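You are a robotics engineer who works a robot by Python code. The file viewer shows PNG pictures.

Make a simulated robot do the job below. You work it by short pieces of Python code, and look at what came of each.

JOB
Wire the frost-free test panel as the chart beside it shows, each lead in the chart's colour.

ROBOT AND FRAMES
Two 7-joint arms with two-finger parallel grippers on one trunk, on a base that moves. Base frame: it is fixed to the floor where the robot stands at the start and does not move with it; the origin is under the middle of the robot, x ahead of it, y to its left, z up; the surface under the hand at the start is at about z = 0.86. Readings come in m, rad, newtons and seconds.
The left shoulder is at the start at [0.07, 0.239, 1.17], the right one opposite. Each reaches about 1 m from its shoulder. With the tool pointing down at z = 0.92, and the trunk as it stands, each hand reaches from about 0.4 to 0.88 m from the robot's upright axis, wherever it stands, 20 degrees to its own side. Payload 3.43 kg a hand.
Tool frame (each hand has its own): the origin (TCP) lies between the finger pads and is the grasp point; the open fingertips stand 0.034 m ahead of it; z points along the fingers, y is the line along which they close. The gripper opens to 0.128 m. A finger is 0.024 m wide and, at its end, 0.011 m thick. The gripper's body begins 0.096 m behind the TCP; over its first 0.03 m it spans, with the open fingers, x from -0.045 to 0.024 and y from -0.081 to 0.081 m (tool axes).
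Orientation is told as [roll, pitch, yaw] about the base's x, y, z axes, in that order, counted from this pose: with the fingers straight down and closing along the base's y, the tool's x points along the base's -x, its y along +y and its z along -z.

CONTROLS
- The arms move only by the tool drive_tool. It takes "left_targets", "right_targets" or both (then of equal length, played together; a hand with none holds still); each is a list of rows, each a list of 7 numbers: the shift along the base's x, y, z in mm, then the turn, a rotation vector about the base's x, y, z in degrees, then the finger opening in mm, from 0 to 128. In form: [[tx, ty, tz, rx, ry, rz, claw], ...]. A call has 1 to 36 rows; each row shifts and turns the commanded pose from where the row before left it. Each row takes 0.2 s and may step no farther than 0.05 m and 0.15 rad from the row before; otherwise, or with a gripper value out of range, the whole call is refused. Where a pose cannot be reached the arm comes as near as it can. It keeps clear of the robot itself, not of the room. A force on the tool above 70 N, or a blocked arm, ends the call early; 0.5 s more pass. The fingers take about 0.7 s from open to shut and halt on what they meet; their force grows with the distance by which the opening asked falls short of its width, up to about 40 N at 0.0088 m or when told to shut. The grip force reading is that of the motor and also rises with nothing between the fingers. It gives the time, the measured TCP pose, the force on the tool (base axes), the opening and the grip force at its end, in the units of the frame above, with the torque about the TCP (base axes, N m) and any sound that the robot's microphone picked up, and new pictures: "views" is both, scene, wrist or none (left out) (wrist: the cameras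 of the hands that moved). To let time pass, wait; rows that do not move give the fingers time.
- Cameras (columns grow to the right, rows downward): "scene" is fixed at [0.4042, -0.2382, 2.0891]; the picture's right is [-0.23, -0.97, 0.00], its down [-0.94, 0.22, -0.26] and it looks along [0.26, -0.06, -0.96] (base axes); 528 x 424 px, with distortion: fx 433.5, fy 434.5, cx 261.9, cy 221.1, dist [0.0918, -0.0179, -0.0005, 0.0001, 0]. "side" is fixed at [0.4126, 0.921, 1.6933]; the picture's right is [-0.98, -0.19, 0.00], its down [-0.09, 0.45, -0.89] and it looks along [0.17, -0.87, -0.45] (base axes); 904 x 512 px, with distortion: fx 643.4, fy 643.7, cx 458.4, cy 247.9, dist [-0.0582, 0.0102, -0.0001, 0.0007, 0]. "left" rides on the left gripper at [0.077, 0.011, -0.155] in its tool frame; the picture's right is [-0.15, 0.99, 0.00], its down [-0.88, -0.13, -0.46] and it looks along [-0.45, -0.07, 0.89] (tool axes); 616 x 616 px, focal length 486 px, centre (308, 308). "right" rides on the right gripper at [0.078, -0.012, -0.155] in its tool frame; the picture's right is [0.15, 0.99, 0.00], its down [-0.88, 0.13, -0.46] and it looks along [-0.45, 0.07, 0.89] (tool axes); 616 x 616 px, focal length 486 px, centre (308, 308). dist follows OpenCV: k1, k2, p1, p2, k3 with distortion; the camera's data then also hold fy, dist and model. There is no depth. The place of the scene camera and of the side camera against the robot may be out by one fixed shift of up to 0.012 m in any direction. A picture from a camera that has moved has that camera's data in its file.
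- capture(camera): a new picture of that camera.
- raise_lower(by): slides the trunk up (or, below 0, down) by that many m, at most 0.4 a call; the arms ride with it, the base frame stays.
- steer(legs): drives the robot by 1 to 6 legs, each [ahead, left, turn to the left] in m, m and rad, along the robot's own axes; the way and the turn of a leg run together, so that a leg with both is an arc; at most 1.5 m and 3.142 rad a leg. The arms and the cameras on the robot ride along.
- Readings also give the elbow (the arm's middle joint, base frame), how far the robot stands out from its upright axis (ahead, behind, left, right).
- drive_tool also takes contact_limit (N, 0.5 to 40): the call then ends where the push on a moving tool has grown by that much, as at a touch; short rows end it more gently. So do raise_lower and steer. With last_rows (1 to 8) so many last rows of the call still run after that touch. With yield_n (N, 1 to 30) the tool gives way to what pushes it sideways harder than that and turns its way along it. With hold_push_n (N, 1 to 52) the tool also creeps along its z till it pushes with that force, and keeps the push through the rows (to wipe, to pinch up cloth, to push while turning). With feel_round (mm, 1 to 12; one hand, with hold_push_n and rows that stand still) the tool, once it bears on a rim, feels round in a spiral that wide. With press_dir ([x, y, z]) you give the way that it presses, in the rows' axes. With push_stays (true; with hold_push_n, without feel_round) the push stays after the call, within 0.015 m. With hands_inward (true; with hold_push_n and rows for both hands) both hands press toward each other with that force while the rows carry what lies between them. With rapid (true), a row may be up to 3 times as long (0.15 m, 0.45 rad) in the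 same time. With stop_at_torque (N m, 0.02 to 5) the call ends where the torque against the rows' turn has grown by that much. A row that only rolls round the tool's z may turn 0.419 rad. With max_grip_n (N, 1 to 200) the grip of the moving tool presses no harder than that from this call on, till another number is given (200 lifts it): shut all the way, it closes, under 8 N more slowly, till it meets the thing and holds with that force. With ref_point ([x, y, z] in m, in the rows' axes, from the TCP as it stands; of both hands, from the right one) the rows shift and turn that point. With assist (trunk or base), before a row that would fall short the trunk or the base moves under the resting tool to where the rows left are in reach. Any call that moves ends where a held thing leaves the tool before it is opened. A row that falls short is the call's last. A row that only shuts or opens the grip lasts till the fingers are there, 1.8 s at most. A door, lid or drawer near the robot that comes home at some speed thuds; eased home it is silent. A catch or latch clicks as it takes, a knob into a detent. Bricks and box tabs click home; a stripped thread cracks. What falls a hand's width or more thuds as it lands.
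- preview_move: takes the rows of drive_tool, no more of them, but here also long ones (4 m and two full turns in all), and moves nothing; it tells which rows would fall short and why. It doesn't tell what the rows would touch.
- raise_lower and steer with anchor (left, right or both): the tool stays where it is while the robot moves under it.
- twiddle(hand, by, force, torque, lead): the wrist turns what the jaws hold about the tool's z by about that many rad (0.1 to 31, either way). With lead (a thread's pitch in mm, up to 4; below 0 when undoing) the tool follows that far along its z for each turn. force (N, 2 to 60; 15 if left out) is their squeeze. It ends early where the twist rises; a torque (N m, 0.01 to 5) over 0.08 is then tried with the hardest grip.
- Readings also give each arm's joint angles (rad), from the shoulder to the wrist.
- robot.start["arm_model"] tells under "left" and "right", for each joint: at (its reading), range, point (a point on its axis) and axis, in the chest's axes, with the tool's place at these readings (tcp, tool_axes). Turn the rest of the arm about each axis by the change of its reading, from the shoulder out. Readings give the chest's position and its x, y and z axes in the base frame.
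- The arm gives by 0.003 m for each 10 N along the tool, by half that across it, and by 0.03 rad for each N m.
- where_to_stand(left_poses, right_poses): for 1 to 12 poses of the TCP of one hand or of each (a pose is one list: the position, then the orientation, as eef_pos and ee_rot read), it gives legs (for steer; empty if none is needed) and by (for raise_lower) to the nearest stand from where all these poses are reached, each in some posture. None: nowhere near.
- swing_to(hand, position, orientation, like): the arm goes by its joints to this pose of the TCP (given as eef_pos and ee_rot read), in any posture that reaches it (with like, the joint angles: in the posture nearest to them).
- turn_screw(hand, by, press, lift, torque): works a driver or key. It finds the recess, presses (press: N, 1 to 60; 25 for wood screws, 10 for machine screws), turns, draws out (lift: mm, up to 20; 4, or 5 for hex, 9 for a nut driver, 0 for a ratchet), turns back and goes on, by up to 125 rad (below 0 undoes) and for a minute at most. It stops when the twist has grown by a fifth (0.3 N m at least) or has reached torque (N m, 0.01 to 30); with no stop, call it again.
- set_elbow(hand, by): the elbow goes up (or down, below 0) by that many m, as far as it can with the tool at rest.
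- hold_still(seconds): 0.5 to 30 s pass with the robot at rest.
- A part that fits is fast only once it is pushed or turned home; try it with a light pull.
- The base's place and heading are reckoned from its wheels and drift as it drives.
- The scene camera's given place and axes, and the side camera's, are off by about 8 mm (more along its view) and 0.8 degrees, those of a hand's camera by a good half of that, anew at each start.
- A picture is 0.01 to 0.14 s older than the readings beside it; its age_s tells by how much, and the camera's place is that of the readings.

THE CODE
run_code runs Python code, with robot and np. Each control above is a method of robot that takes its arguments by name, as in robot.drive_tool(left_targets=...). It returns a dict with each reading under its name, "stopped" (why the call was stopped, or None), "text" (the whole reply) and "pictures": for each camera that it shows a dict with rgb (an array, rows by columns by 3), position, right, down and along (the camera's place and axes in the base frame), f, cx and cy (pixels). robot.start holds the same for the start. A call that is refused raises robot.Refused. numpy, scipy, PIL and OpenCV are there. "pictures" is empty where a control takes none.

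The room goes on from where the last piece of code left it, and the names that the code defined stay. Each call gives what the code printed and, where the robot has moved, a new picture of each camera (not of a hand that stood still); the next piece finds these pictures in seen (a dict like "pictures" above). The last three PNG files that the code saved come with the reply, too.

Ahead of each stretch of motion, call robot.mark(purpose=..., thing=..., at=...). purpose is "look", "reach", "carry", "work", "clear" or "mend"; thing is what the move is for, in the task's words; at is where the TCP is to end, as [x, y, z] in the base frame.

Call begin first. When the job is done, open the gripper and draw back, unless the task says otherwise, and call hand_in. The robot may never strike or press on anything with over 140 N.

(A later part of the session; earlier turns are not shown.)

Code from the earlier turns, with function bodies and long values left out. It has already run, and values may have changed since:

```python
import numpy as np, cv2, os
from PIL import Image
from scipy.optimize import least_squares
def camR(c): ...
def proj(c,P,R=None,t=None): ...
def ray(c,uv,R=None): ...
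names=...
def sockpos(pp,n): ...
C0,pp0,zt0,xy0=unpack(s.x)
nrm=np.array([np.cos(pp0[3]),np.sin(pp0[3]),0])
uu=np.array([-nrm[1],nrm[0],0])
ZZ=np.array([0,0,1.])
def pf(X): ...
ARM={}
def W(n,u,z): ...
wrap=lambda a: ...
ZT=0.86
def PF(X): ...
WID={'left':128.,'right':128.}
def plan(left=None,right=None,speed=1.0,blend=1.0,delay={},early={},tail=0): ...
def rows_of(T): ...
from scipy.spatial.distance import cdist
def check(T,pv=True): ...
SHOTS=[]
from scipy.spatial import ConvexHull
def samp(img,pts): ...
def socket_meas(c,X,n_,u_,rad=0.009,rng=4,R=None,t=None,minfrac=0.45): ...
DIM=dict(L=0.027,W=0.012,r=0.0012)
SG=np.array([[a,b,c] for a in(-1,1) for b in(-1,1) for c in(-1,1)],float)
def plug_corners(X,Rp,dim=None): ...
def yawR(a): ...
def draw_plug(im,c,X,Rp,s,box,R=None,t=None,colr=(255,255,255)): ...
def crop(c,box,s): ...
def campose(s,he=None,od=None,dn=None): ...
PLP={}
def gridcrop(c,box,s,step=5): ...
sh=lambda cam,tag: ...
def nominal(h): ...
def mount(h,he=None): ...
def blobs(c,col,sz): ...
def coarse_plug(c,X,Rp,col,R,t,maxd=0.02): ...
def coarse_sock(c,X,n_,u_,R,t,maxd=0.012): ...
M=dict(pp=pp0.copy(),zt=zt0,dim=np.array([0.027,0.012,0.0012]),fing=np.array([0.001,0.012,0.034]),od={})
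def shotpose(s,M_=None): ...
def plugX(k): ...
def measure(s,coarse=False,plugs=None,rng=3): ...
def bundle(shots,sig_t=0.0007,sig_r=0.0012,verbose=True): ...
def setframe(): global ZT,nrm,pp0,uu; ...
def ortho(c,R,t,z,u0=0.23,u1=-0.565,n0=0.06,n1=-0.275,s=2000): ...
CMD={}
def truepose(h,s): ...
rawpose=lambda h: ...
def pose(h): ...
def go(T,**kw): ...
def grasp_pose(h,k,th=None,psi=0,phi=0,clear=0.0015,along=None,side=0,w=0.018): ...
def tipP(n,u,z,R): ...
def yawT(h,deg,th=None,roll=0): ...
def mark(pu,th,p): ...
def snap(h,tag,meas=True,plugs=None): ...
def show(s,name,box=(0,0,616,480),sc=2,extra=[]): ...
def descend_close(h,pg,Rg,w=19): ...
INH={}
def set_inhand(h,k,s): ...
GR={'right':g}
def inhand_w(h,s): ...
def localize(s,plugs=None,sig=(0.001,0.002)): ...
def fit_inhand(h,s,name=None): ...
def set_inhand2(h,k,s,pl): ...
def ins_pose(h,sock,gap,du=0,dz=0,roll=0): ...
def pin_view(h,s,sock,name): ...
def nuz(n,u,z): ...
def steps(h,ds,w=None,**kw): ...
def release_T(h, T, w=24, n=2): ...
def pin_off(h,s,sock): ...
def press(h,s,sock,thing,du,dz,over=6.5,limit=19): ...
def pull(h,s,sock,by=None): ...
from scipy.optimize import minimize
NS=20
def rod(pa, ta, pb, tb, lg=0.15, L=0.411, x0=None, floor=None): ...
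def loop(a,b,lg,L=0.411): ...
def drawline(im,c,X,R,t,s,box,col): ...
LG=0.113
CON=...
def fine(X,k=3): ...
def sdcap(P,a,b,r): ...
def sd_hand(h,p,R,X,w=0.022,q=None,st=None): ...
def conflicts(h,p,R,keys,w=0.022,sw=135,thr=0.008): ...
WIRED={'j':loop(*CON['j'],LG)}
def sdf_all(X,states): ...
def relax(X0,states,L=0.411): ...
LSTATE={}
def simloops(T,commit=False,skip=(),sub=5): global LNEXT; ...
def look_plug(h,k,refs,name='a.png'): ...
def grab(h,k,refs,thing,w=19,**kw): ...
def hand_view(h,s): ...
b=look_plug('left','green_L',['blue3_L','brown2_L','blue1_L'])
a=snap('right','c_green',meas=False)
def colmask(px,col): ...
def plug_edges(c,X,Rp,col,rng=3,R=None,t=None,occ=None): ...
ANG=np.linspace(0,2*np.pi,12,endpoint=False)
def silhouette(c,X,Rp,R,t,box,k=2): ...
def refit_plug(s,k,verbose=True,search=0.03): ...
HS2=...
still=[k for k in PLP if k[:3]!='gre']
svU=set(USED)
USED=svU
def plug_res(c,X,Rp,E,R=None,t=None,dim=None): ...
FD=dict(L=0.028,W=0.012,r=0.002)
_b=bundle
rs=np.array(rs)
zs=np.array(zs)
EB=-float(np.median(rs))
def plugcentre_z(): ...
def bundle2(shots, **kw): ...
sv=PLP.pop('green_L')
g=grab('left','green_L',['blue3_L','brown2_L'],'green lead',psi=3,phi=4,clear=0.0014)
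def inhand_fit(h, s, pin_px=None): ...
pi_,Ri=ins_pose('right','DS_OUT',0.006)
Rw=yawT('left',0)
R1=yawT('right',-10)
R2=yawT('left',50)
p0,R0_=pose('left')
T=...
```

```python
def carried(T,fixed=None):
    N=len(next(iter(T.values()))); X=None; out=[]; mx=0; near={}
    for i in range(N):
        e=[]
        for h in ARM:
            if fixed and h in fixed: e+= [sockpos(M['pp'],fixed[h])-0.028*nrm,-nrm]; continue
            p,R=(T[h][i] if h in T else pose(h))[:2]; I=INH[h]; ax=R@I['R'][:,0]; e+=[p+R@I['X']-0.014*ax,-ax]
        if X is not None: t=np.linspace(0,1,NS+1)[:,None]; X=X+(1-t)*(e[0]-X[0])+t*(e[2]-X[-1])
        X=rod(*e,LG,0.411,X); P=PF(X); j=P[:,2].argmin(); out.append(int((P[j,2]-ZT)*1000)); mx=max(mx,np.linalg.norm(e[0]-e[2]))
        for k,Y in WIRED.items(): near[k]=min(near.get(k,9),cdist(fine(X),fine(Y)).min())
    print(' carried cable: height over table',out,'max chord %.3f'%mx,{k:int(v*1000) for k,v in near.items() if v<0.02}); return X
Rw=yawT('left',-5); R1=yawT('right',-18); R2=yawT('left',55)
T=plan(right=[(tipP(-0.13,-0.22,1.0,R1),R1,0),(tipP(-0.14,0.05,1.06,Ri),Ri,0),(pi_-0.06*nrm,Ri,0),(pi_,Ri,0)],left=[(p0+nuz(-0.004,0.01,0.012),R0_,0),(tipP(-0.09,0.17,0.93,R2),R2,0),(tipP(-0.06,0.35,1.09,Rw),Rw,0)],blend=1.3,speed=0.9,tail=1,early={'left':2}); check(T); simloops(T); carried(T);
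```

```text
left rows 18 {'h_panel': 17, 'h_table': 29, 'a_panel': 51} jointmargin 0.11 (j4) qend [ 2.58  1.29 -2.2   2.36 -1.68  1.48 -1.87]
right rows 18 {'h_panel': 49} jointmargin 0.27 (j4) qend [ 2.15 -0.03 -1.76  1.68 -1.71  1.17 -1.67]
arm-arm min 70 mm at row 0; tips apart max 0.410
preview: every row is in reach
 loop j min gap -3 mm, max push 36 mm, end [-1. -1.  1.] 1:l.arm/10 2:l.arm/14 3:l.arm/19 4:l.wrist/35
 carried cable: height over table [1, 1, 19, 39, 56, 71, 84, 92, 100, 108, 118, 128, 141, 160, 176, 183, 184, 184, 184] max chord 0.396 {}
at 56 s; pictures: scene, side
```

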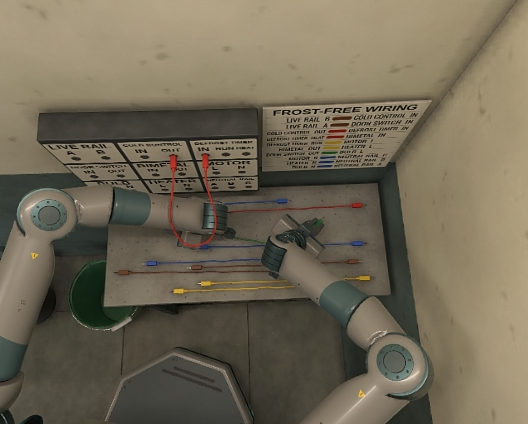

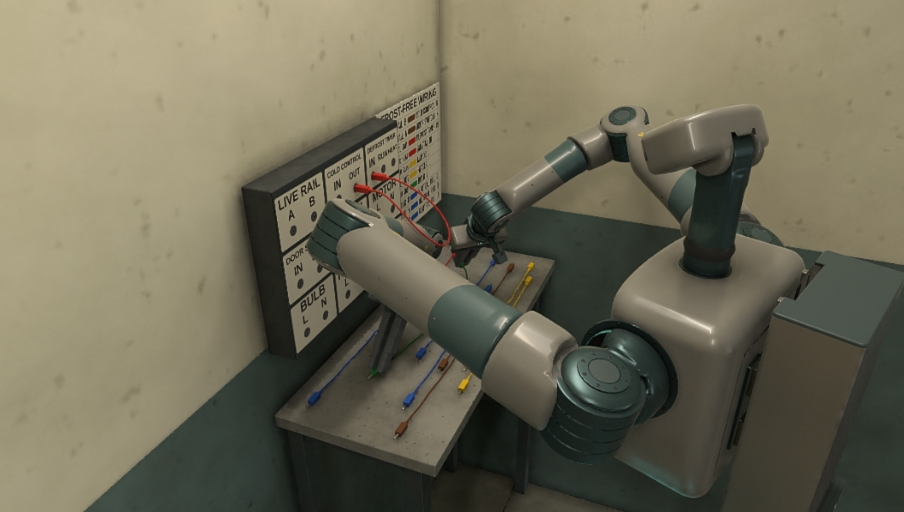

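```python
T=plan(right=[(tipP(-0.13,-0.21,1.0,R1),R1,0),(tipP(-0.14,0.05,1.06,Ri),Ri,0),(pi_-0.06*nrm,Ri,0),(pi_,Ri,0)],left=[(p0+nuz(-0.004,0.01,0.012),R0_,0),(tipP(-0.09,0.17,0.925,R2),R2,0),(tipP(-0.06,0.345,1.09,Rw),Rw,0)],blend=1.3,speed=0.9,tail=1,early={'left':1}); check(T,False); simloops(T,True); carried(T)
mark('carry','green lead',pi_); r=go(T)
def look_pin(h,sock,name='a.png'):
    s=snap(h,'pre_'+sock,meas=False); localize(s); inhand_fit(h,s); pin_view(h,s,sock,name); CMD[h]=truepose(h,s); return s
a=look_pin('right','DS_OUT')
```

```text
left rows 18 {'h_panel': 17, 'h_table': 29, 'a_panel': 51} jointmargin 0.11 (j4) qend [ 2.57  1.27 -2.2   2.36 -1.68  1.47 -1.85]
right rows 18 {'h_panel': 49} jointmargin 0.27 (j4) qend [ 2.15 -0.03 -1.76  1.68 -1.72  1.18 -1.68]
arm-arm min 70 mm at row 0; tips apart max 0.410
 loop j min gap -2 mm, max push 33 mm, end [-2. -2.  2.] 1:l.arm/10 2:l.arm/14 3:l.arm/17 4:l.wrist/30
 carried cable: height over table [1, 1, 14, 31, 46, 59, 70, 78, 85, 93, 102, 112, 125, 143, 165, 179, 183, 183, 183] max chord 0.395 {}
left err mm(n,u,z) [-0.6  1.9 -0.4] deg [-0.07  0.47 -0.14]
right err mm(n,u,z) [ 0.9 -0.1  1.9] deg [-0.14 -0.04 -0.26]
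  > left joints allow a turn about the tool's z of: [1.047, -4.712]
  > right joints allow a turn about the tool's z of: [5.061, -1.222]
left tip [-0.06   0.345  1.09 ] F(n,u,z) [0.3 0.3 0. ] w 0.0108 g 39.9 q [ 2.49  1.3  -2.08  2.36 -1.67  1.52 -1.86] el [-0.3    0.682  1.273]
right tip [-0.0366  0.1102  1.1306] F(n,u,z) [-0.2  0.2 -0.4] w 0.0109 g 39.7 q [ 2.16 -0.03 -1.74  1.69 -1.72  1.19 -1.67] el [-0.346 -0.197  1.402]
t 60.5 chest z 1.1679
right localized on ['DS_IN', 'BM_IN', 'B_L', 'B_N', 'H_L', 'H_N'] [] dn [ 0.   1.4 -0.9  1.6  0.   0.5] rms 0.47
right front edge off 2.58 px -> along 0.81 up 0.78 mm
right pin tip - socket (n,u,z) mm [-5.12  0.98  1.26] axis yaw,pitch deg [-0.   0.1] box [269 217 329 307]
at 60 s; pictures: scene, right, left, side, a.png
```

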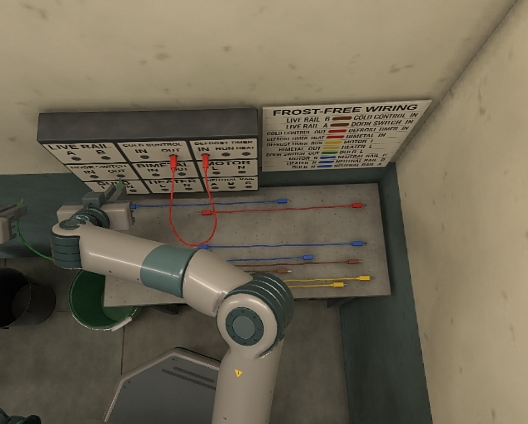

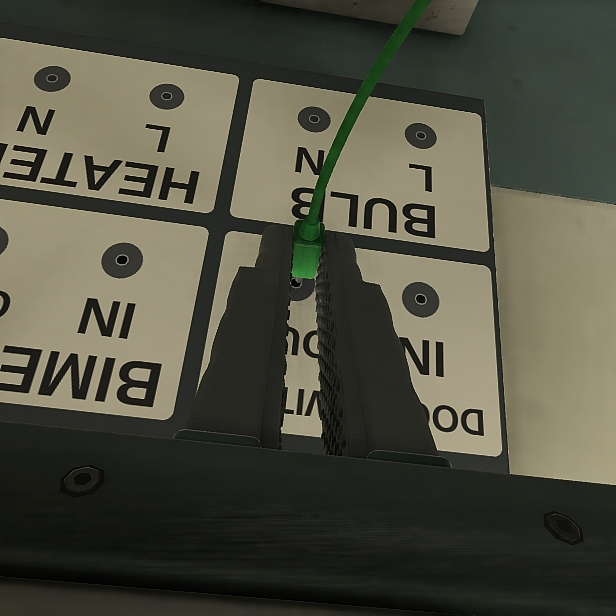

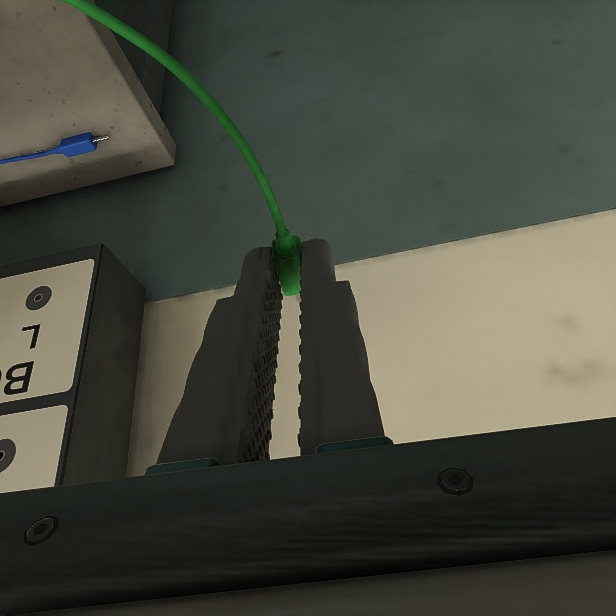

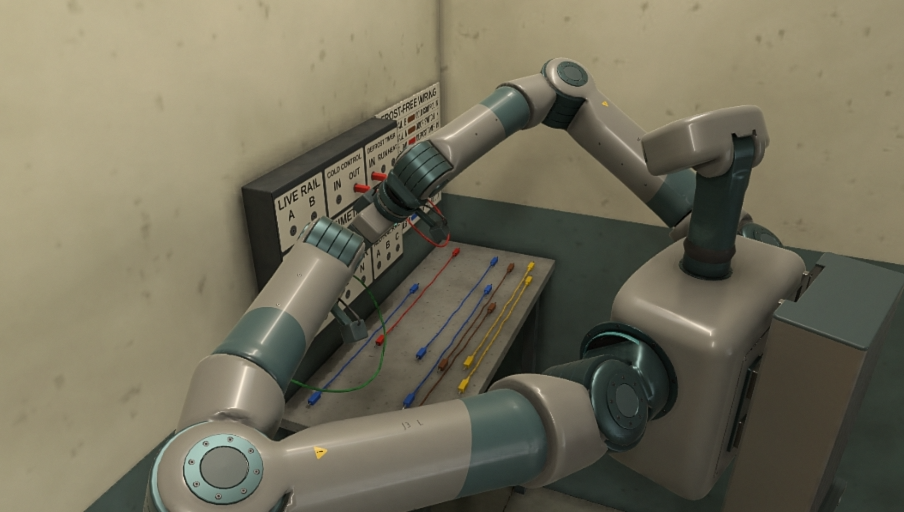

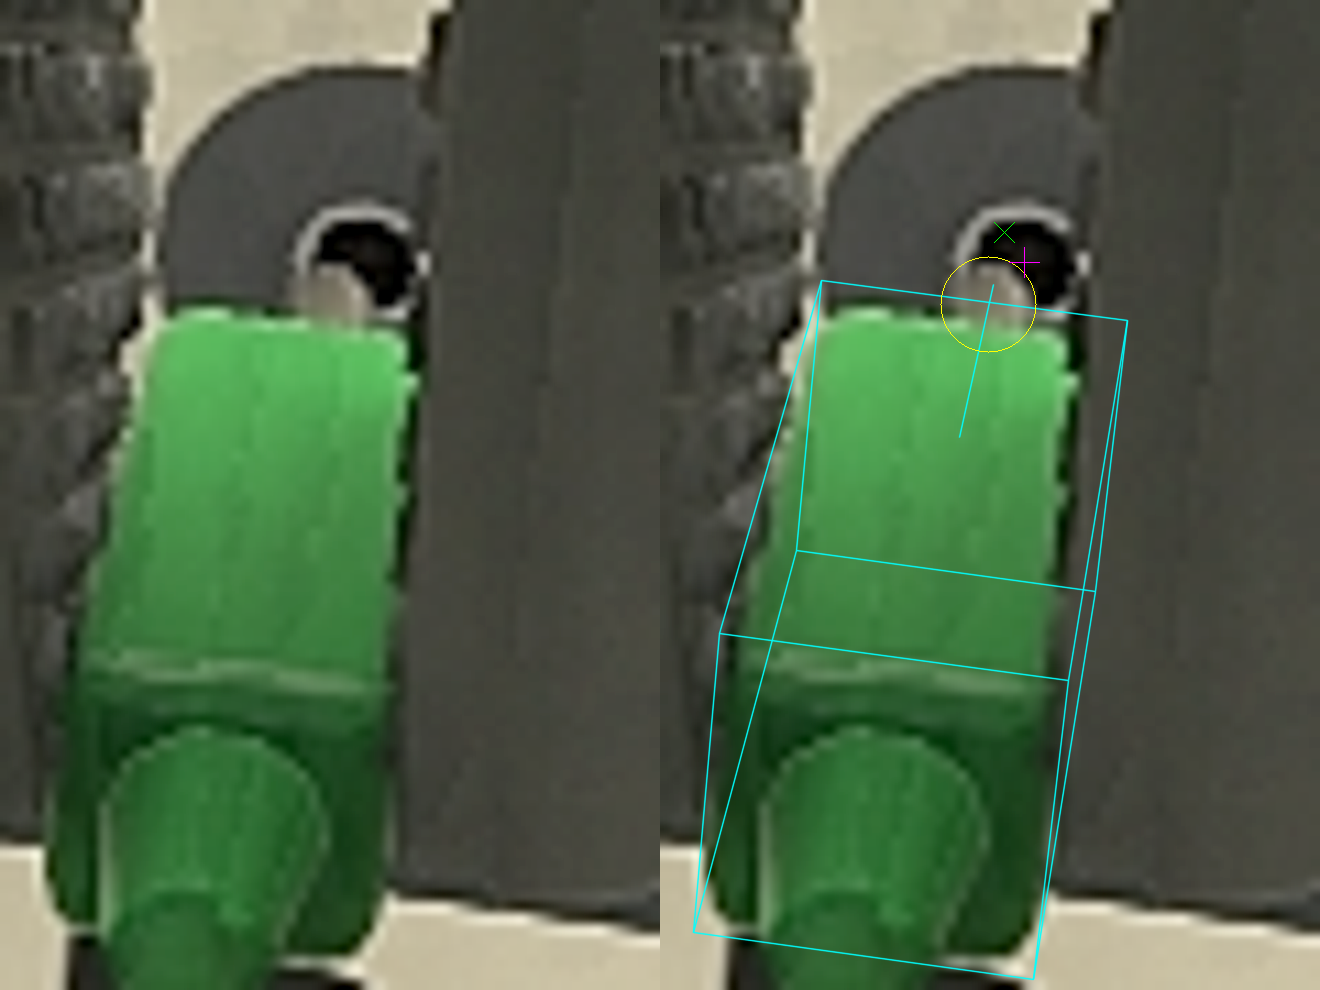

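```python
def seat(h,s,sock,thing,gain=0.6,bias=(0,0),**kw):
    d=pin_off(h,s,sock); r,s2=press(h,s,sock,thing,-gain*(d[1]-bias[0]),-gain*(d[2]-bias[1]),**kw)
    if 'snap' in r['text'] and not r['stopped']:
        s3,d2=pull(h,s2,sock); USED.add(sock); return s3
    print('NO SNAP or stopped'); pin_view(h,s2,sock,'a.png'); return s2
s3=seat('right',a,'DS_OUT','green lead')
```

```text
right err mm(n,u,z) [-5.8 -1.   1. ] deg [-0.02  0.7   0.06]
  > right joints allow a turn about the tool's z of: [5.236, -1.222]
  > heard: snap
right tip [-0.0105  0.1106  1.131 ] F(n,u,z) [-11.   -0.5   3.1] w 0.0109 g 39.6 q [ 2.13 -0.04 -1.75  1.61 -1.7   1.18 -1.74] el [-0.339 -0.189  1.389]
t 62.8 chest z 1.1673
right localized on ['DS_IN', 'BM_IN', 'B_L', 'B_N', 'H_L', 'H_N'] [] dn [ 0.2  1.6 -0.2 -1.  -0.2  0.5] rms 0.45
depth [13.86 -0.14  0.03]
right err mm(n,u,z) [ 1.2 -1.1  0.5] deg [0.   0.11 0.  ]
  > right joints allow a turn about the tool's z of: [5.061, -1.222]
right tip [-0.018   0.1106  1.131 ] F(n,u,z) [1.9 0.9 0.3] w 0.0109 g 40.0 q [ 2.14 -0.04 -1.75  1.64 -1.72  1.18 -1.72] el [-0.341 -0.194  1.391]
t 63.7 chest z 1.1681
right localized on ['DS_IN', 'BM_IN', 'B_L', 'B_N', 'H_L', 'H_N'] [] dn [-0.   1.9  0.1  0.6 -0.1 -0.7] rms 0.50
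depth after pull [13.78 -0.14  0.12]
at 64 s; pictures: scene, right, side
```

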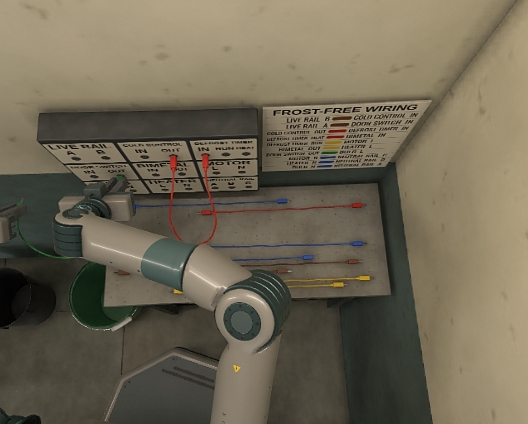

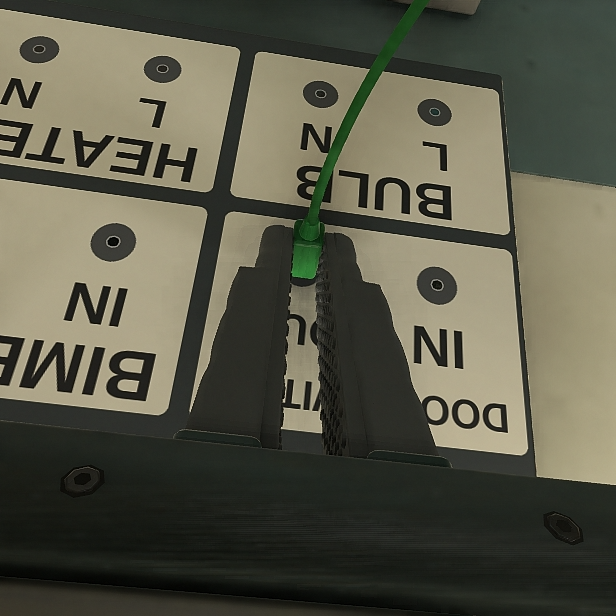

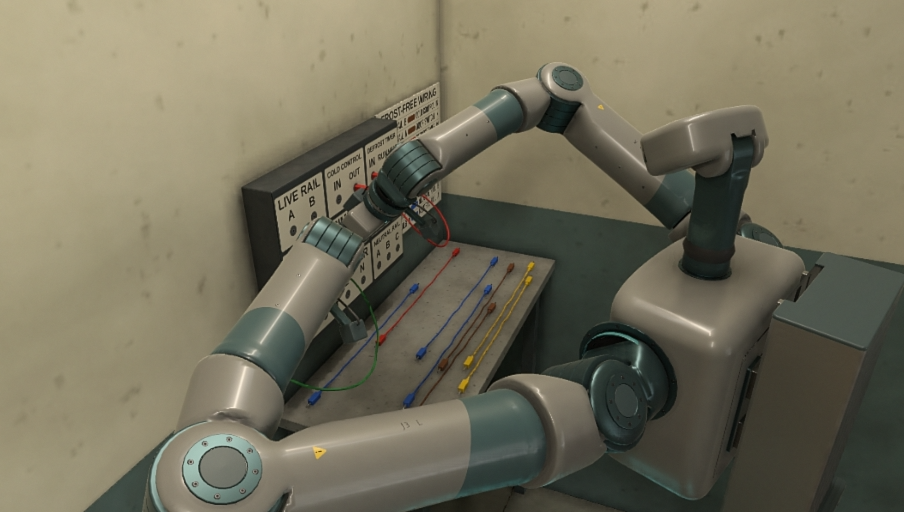

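```python
s=snap('left','w_green',meas=False); localize(s,['blue1_L']); CMD['left']=truepose('left',s); inhand_fit('left',s)
pi_,Ri=ins_pose('left','B_L',0.006); p0,R0_=pose('right'); R1=yawT('right',-10); R2=yawT('right',-45)
pg,Rg=grasp_pose('right','red1_R',psi=6,phi=3); WID['right']=24
T=plan(right=[(p0+nuz(-0.025,-0.003,0.032),R0_,24),(tipP(-0.18,0.0,1.12,R1),R1,24),(tipP(-0.17,-0.24,1.04,R2),R2,24),(pg+nuz(-0.02,0.01,0.06),Rg,22),(pg+0.018*ZZ,Rg,22)],left=[(pi_-0.035*nrm,Ri,0),(pi_,Ri,0)],blend=1.3,speed=0.95,delay={'left':5},early={'left':4},tail=0)
T=release_T('right',T); check(T); simloops(T); carried(T,{'right':'DS_OUT'});
```

```text
left localized on ['B_L'] ['blue1_L'] dn [-0.4  1.2  0.3  2.3  1.3  0.3] rms 0.58
left front edge off 0.68 px -> along 0.25 up 0.18 mm
left rows 23 {'h_panel': 44} jointmargin 0.13 (j4) qend [ 2.19  0.74 -2.08  2.24 -1.81  1.37 -1.31]
right rows 23 {'h_panel': 31, 'h_wall': 18, 'h_table': 44, 'a_wall': 45} jointmargin 0.25 (j4) qend [ 1.72  0.35 -2.18  1.05 -1.88  1.29 -1.2 ]
arm-arm min 122 mm at row 0; tips apart max 0.680
preview: every row is in reach
 loop j min gap 9 mm, max push 0 mm, end [-2. -2.  2.] 
 carried cable: height over table [184, 184, 184, 184, 184, 184, 184, 184, 181, 174, 167, 161, 155, 150, 146, 143, 140, 137, 134, 133, 133, 133, 133, 133] max chord 0.246 {}
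at 64 s; pictures: scene, side
```

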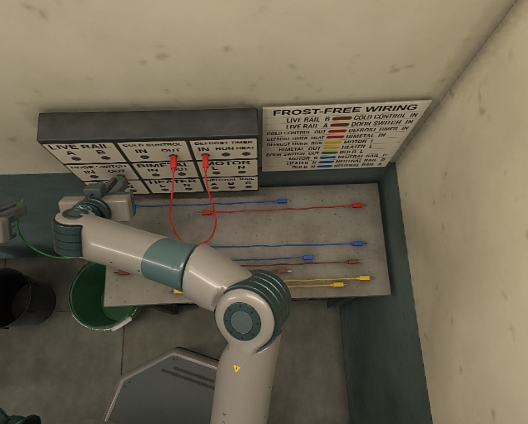

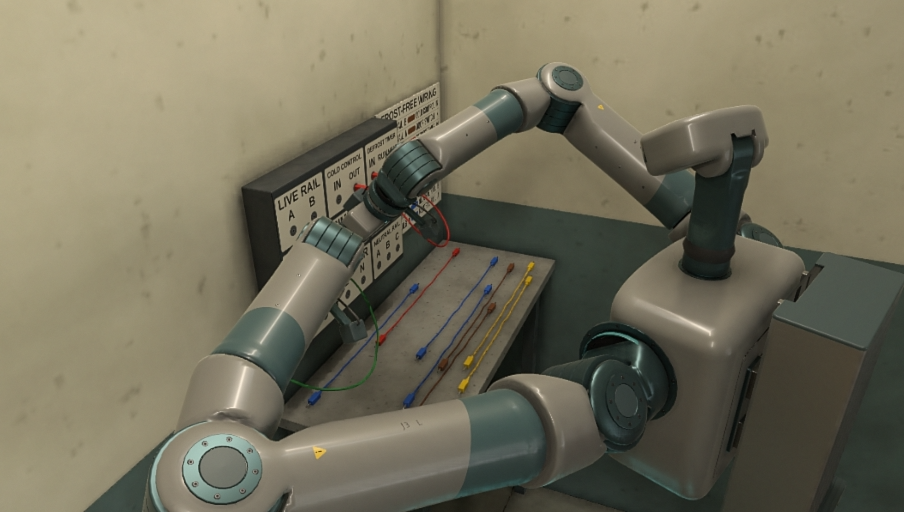

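```python
mark('carry','green lead',pi_); r=go(T)
b=look_pin('left','B_L')
```

```text
left err mm(n,u,z) [-1.7 -1.5  2.1] deg [-0.05 -0.25  0.02]
right err mm(n,u,z) [-0.8 -1.   0.8] deg [ 0.34 -0.03 -0.05]
  > left joints allow a turn about the tool's z of: [1.745, -4.363]
  > right joints allow a turn about the tool's z of: [4.363, -1.745]
left tip [-0.0363  0.1703  1.0292] F(n,u,z) [1.  0.3 0.2] w 0.0107 g 39.8 q [ 2.21  0.75 -2.08  2.26 -1.81  1.37 -1.3 ] el [-0.177  0.495  1.355]
right tip [-0.0101 -0.4961  0.8869] F(n,u,z) [0.6 0.5 0.2] w 0.0227 g 0.1 q [ 1.73  0.35 -2.18  1.08 -1.88  1.3  -1.18] el [-0.364 -0.373  1.218]
t 70.0 chest z 1.1689
left localized on ['B_N', 'H_L'] [] dn [-1.  -0.1  0.4 -0.5  0.2 -0.9] rms 0.40
left front edge off 1.76 px -> along 0.64 up 0.48 mm
left pin tip - socket (n,u,z) mm [-7.5   0.05  2.18] axis yaw,pitch deg [0.  0.2] box [270 238 330 328]
at 70 s; pictures: scene, right, left, side, a.png
```

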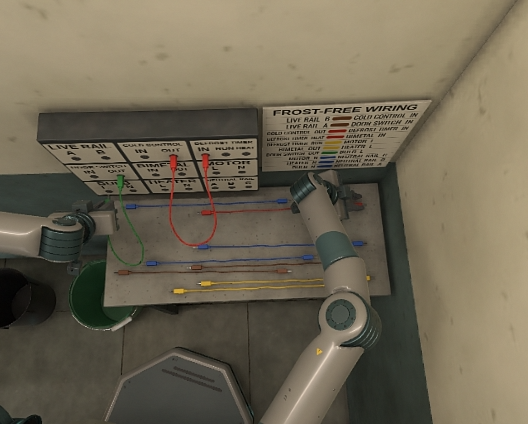

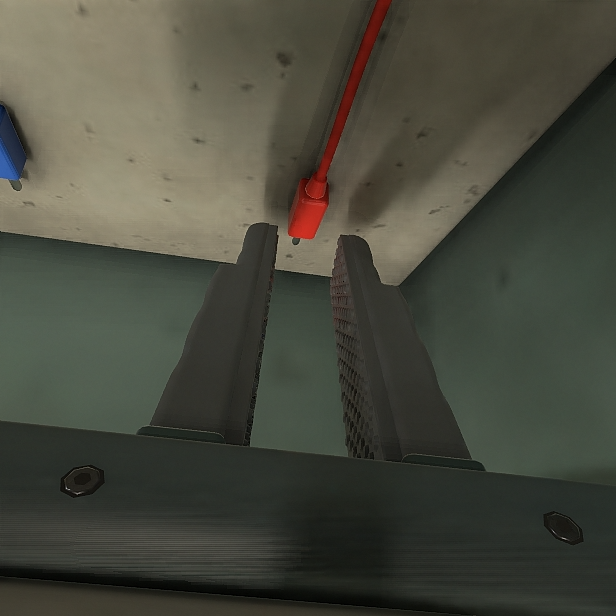

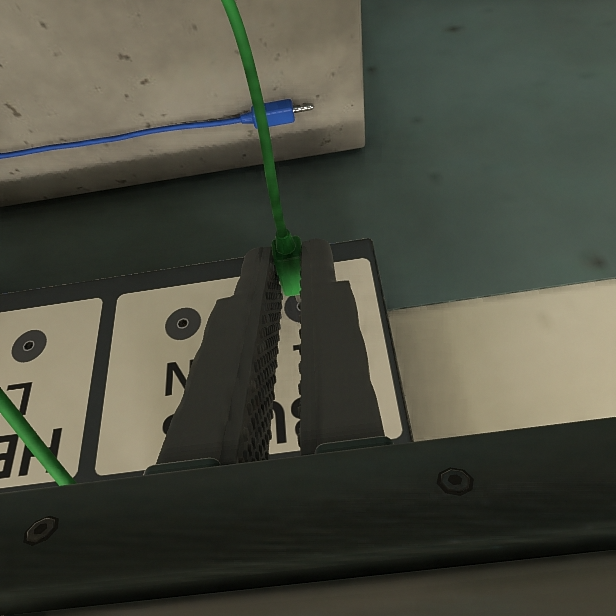

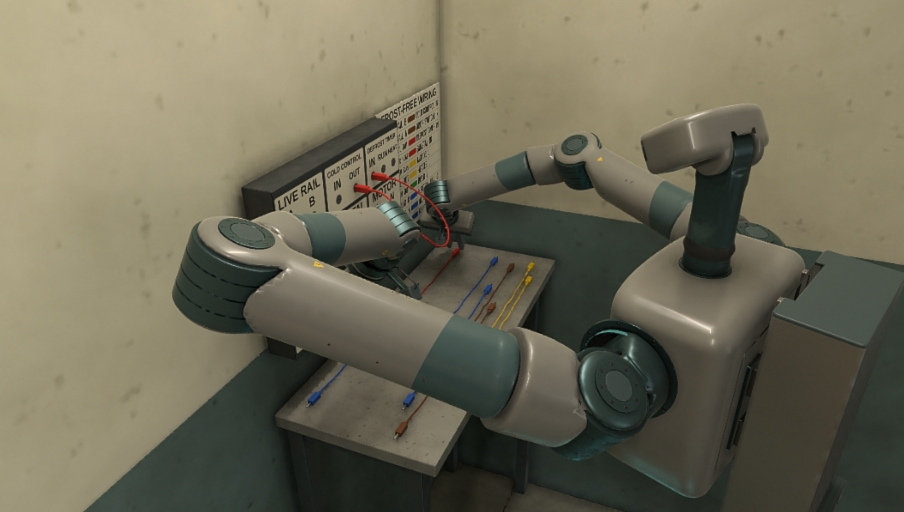

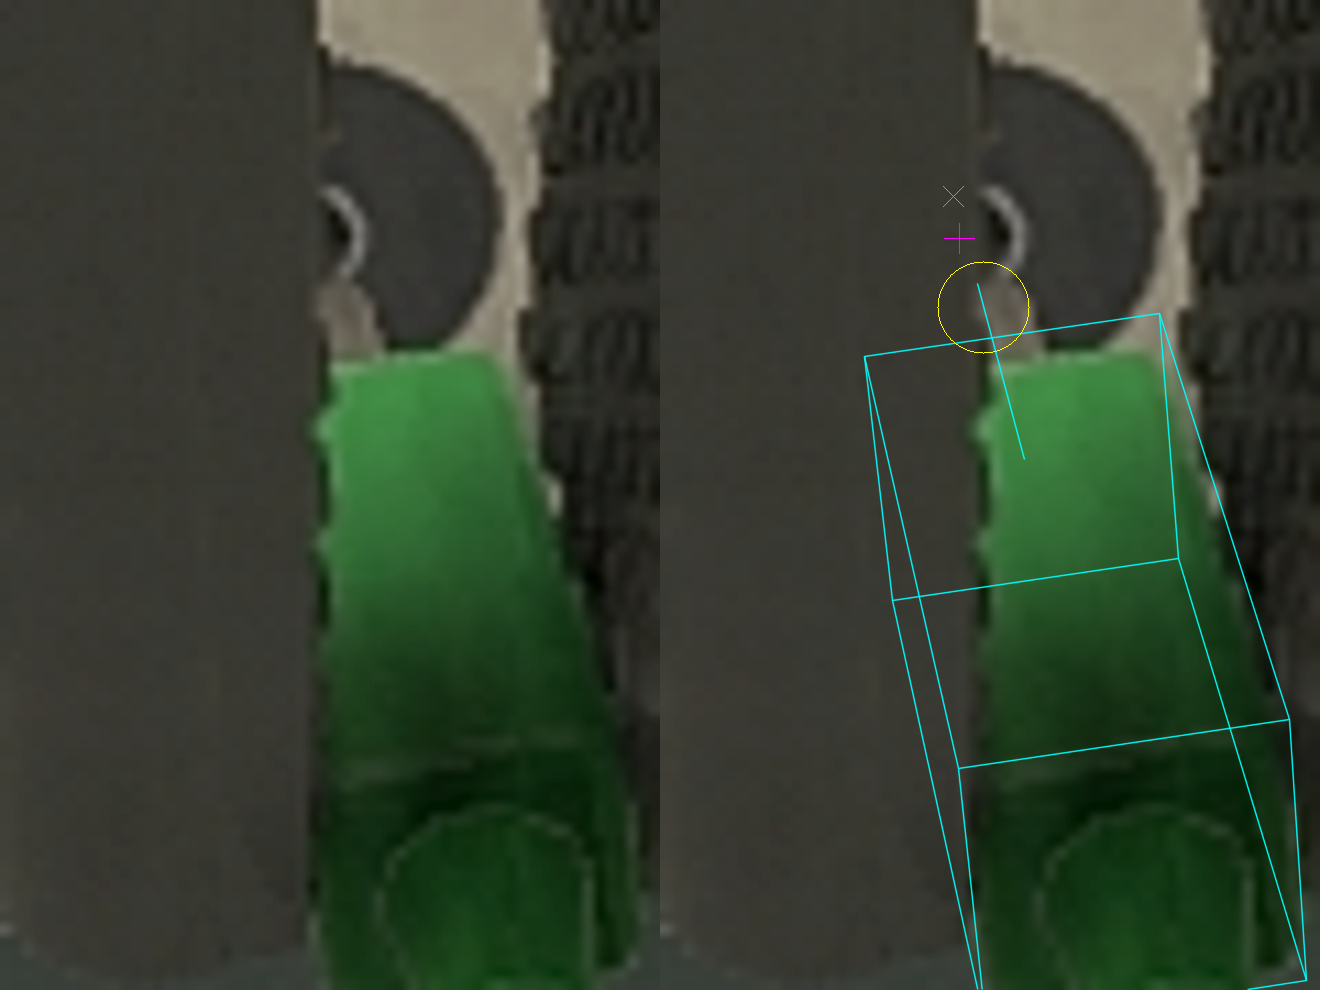

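```python
localize(b,['blue1_L']); print(pin_off('left',b,'B_L'))
s3=seat('left',b,'B_L','green lead',gain=0.7)
a=look_plug('right','red1_R',[])
```

```text
left localized on ['B_N', 'H_L'] ['blue1_L'] dn [-0.8 -0.1  0.2 -0.5 -0.6 -1.6] rms 0.36
[-7.2551 -0.0326  2.0994]
left err mm(n,u,z) [-5.8 -1.4  2.5] deg [0.26 0.88 0.03]
  > left joints allow a turn about the tool's z of: [1.745, -4.538]
  > heard: snap
left tip [-0.0106  0.1703  1.0294] F(n,u,z) [-12.5   1.1   0.5] w 0.0107 g 40.3 q [ 2.2   0.75 -2.1   2.18 -1.8   1.34 -1.38] el [-0.174  0.495  1.349]
t 72.5 chest z 1.1683
left localized on ['B_N'] [] dn [ 0.4  0.2  0.4 -0.1 -0.4  0.3] rms 0.24
depth [14.65  0.39  0.13]
left err mm(n,u,z) [ 3.3 -3.  -1. ] deg [ 0.   -0.18  0.4 ]
  > left joints allow a turn about the tool's z of: [1.745, -4.363]
left tip [-0.0187  0.1703  1.0294] F(n,u,z) [ 4.9  1.5 -1.5] w 0.0107 g 39.9 q [ 2.2   0.75 -2.1   2.21 -1.82  1.35 -1.34] el [-0.176  0.494  1.352]
t 73.6 chest z 1.1674
left localized on ['B_N'] [] dn [ 0.3  1.2 -0.4  0.6  0.1  0.7] rms 0.48
depth after pull [16.87 -0.59 -1.34]
right localized on [] [] dn [0. 0. 0. 0. 0. 0.] rms 0.00
red1_R moved n,u mm [ 1.  -2.2] yaw to table 0.9 pts 62 rms 0.32 at [-0.0092 -0.4982]
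at 74 s; pictures: scene, left, side, a.png
```

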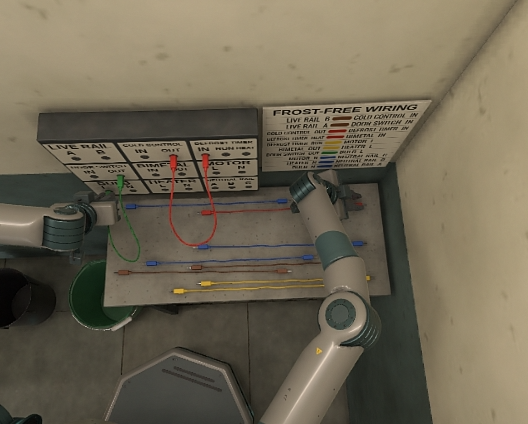

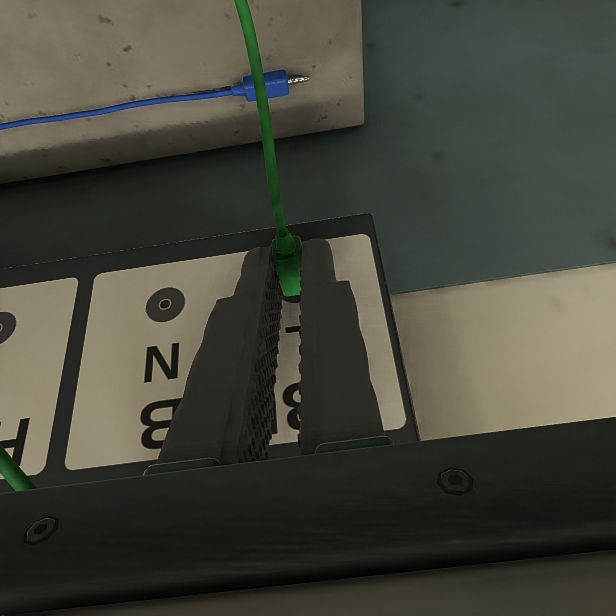

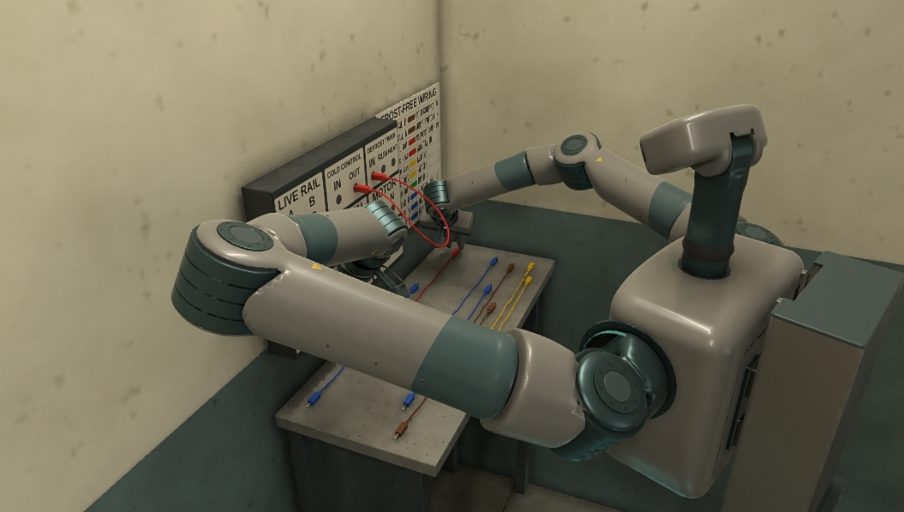

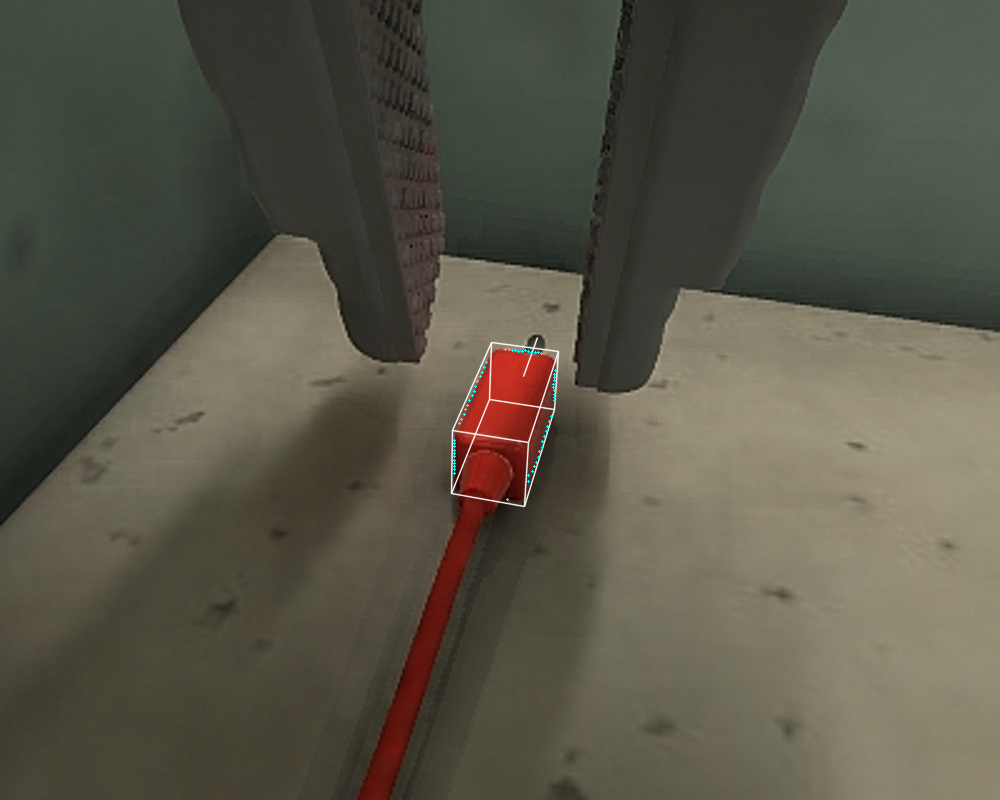

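```python
WIRED['e']=loop(*CON['e'],LG); LSTATE.clear()
PLP['red1_R']=np.r_[W(-0.0102,-0.496,0)[:2],PLP['red1_R'][2]]; localize(a,['red1_R']); refit_plug(a,'red1_R'); CMD['right']=truepose('right',a)
pi_,Ri=ins_pose('left','B_L',-0.0125); CMD['left']=(pi_,CMD['left'][1])
p0,R0_=pose('left'); R1=yawT('left',12); R2=yawT('left',35); Rw=yawT('left',50); WID['left']=24
T=plan(left=[(p0+nuz(-0.022,0.003,0.034),R0_,24),(tipP(-0.13,0.175,1.135,R1),R1,24),(tipP(-0.205,0.05,1.09,R2),R2,24),(tipP(-0.17,0.02,0.94,Rw),Rw,24)],blend=1.2,speed=0.9)
T=release_T('left',T)
pg,Rg=grasp_pose('right','red1_R',psi=6,phi=3,clear=0.0012)
def with_grab(T,h,pg,Rg,w=19,start=2):
    N=len(next(iter(T.values()))); D=plan(**{h:[(pg,Rg,w)]},speed=0.3)[h]; D=[D[0]]*start+D+[(pg,Rg,w)]; T[h]=D+[(pg,Rg,0)]*(N-len(D)); return T
T=with_grab(T,'right',pg,Rg); check(T); simloops(T)
```

```text
right localized on [] ['red1_R'] dn [-0.5  0.5 -0.9  0.8  0.2 -0.4] rms 0.23
red1_R moved n,u mm [ 0. -0.] yaw to table 1.2 pts 62 rms 0.3 at [-0.0102 -0.496 ]
left rows 15 {'h_panel': 25} jointmargin 0.21 (j4) qend [ 2.09 -0.01 -2.15  1.9  -1.32  1.45 -0.24]
right rows 15 {'h_wall': 18, 'h_table': 26, 'a_wall': 44} jointmargin 0.38 (j3) qend [ 1.7   0.35 -2.19  1.06 -1.89  1.28 -1.18]
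arm-arm min 163 mm at row 15; tips apart max 0.716
preview: every row is in reach
 loop j min gap 9 mm, max push 0 mm, end [0. 0. 0.] 
 loop e min gap 18 mm, max push 0 mm, end [0. 0. 0.]
at 74 s; pictures: scene, side
```

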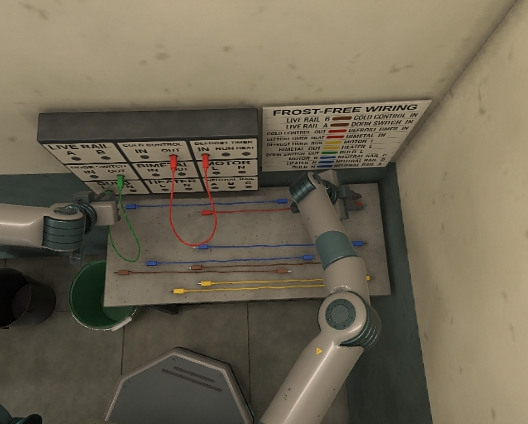

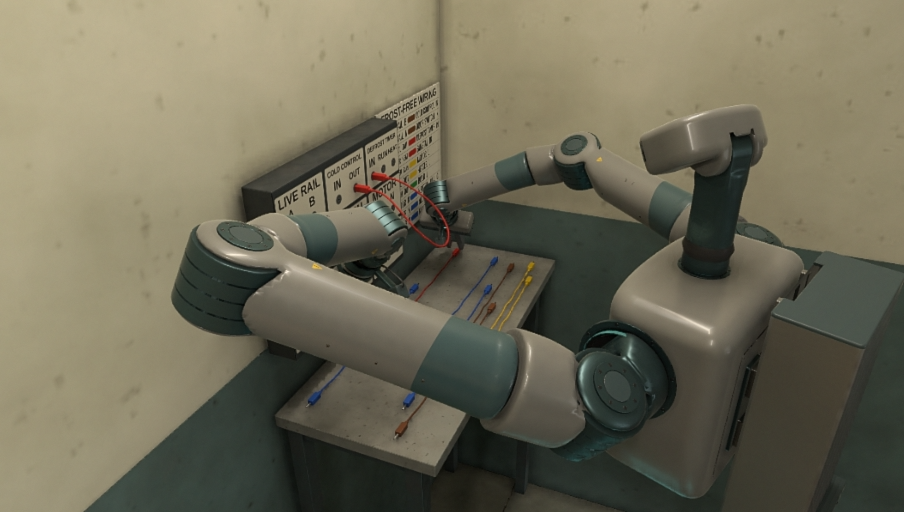

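```python
mark('reach','red lead',pg); r=go(T)
def after_grab(h,k,refs):
    g=snap(h,'g_'+k,meas=False); localize(g,refs); set_inhand(h,k,g); INH[h]['pl']=PLP.pop(k); CMD[h]=truepose(h,g); GR[h]=g
    for s in SHOTS: s.get('pe',{}).pop(k,None)
    inhand_fit(h,g); return g
g=after_grab('right','red1_R',[]); Image.fromarray(hand_view('right',g)).save('a.png')
b=snap('left','w_red1',meas=False); localize(b,['blue1_L']); CMD['left']=truepose('left',b)
p0,R0_=pose('right')
for (n,u,z,yw) in [(-0.25,-0.46,0.97,-50),(-0.22,-0.47,1.02,-55),(-0.2,-0.47,1.06,-55)]:
    Rw=yawT('right',yw); T=plan(right=[(p0+nuz(-0.015,0.004,0.025),R0_,0),(tipP(n,u,z,Rw),Rw,0)],speed=0.8); print((n,u,z,yw),'chord',np.linalg.norm(W(n,u,z)-W(-0.015,-0.056,0.865))); check(T,False)
```

```text
left err mm(n,u,z) [-0.6 -1.9  0.5] deg [-0.23  0.37 -0.16]
right err mm(n,u,z) [-0.9 -2.   1.2] deg [-0.03  0.28 -0.18]
  > left joints allow a turn about the tool's z of: [2.793, -3.316]
  > right joints allow a turn about the tool's z of: [4.363, -1.745]
left tip [-0.17  0.02  0.94] F(n,u,z) [-0.4  0.4  0.8] w 0.0238 g 0.0 q [ 2.09 -0.   -2.14  1.91 -1.32  1.44 -0.23] el [-0.184  0.178  1.372]
right tip [-0.0102 -0.4961  0.8686] F(n,u,z) [-0.1  0.8  2.4] w 0.011 g 39.6 q [ 1.7   0.35 -2.19  1.07 -1.9   1.29 -1.17] el [-0.358 -0.37   1.206]
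t 78.5 chest z 1.1691
right localized on [] [] dn [0. 0. 0. 0. 0. 0.] rms 0.00
in hand right [0.0054 0.     0.0363] 39.89227632211719
right front edge off 5.60 px -> along 1.75 up 1.63 mm
left localized on [] ['blue1_L'] dn [ 0.3  0.2  0.5  0.5 -0.9 -0.1] rms 0.26
(-0.25, -0.46, 0.97, -50) chord 0.47902609532258267
right rows 10 {'h_wall': 20, 'h_table': 27, 'a_wall': 47, 'a_rwall': -12} jointmargin 0.22 (j3) qend [ 2.19  1.   -2.35  2.25 -2.18  1.31 -1.3 ]
arm-arm min 124 mm at row 6; tips apart max 0.543
(-0.22, -0.47, 1.02, -55) chord 0.48728431125986404
right rows 10 {'h_wall': 20, 'h_table': 27, 'a_wall': 47, 'a_rwall': 1} jointmargin 0.29 (j3) qend [ 2.23  0.93 -2.27  2.12 -2.03  1.36 -1.33]
arm-arm min 127 mm at row 7; tips apart max 0.543
(-0.2, -0.47, 1.06, -55) chord 0.49360510532205804
right rows 10 {'h_wall': 20, 'h_table': 27, 'a_wall': 47, 'a_rwall': 11} jointmargin 0.34 (j3) qend [ 2.26  0.89 -2.22  2.04 -1.94  1.38 -1.41]
arm-arm min 133 mm at row 7; tips apart max 0.543
at 79 s; pictures: scene, right, left, side, a.png
```

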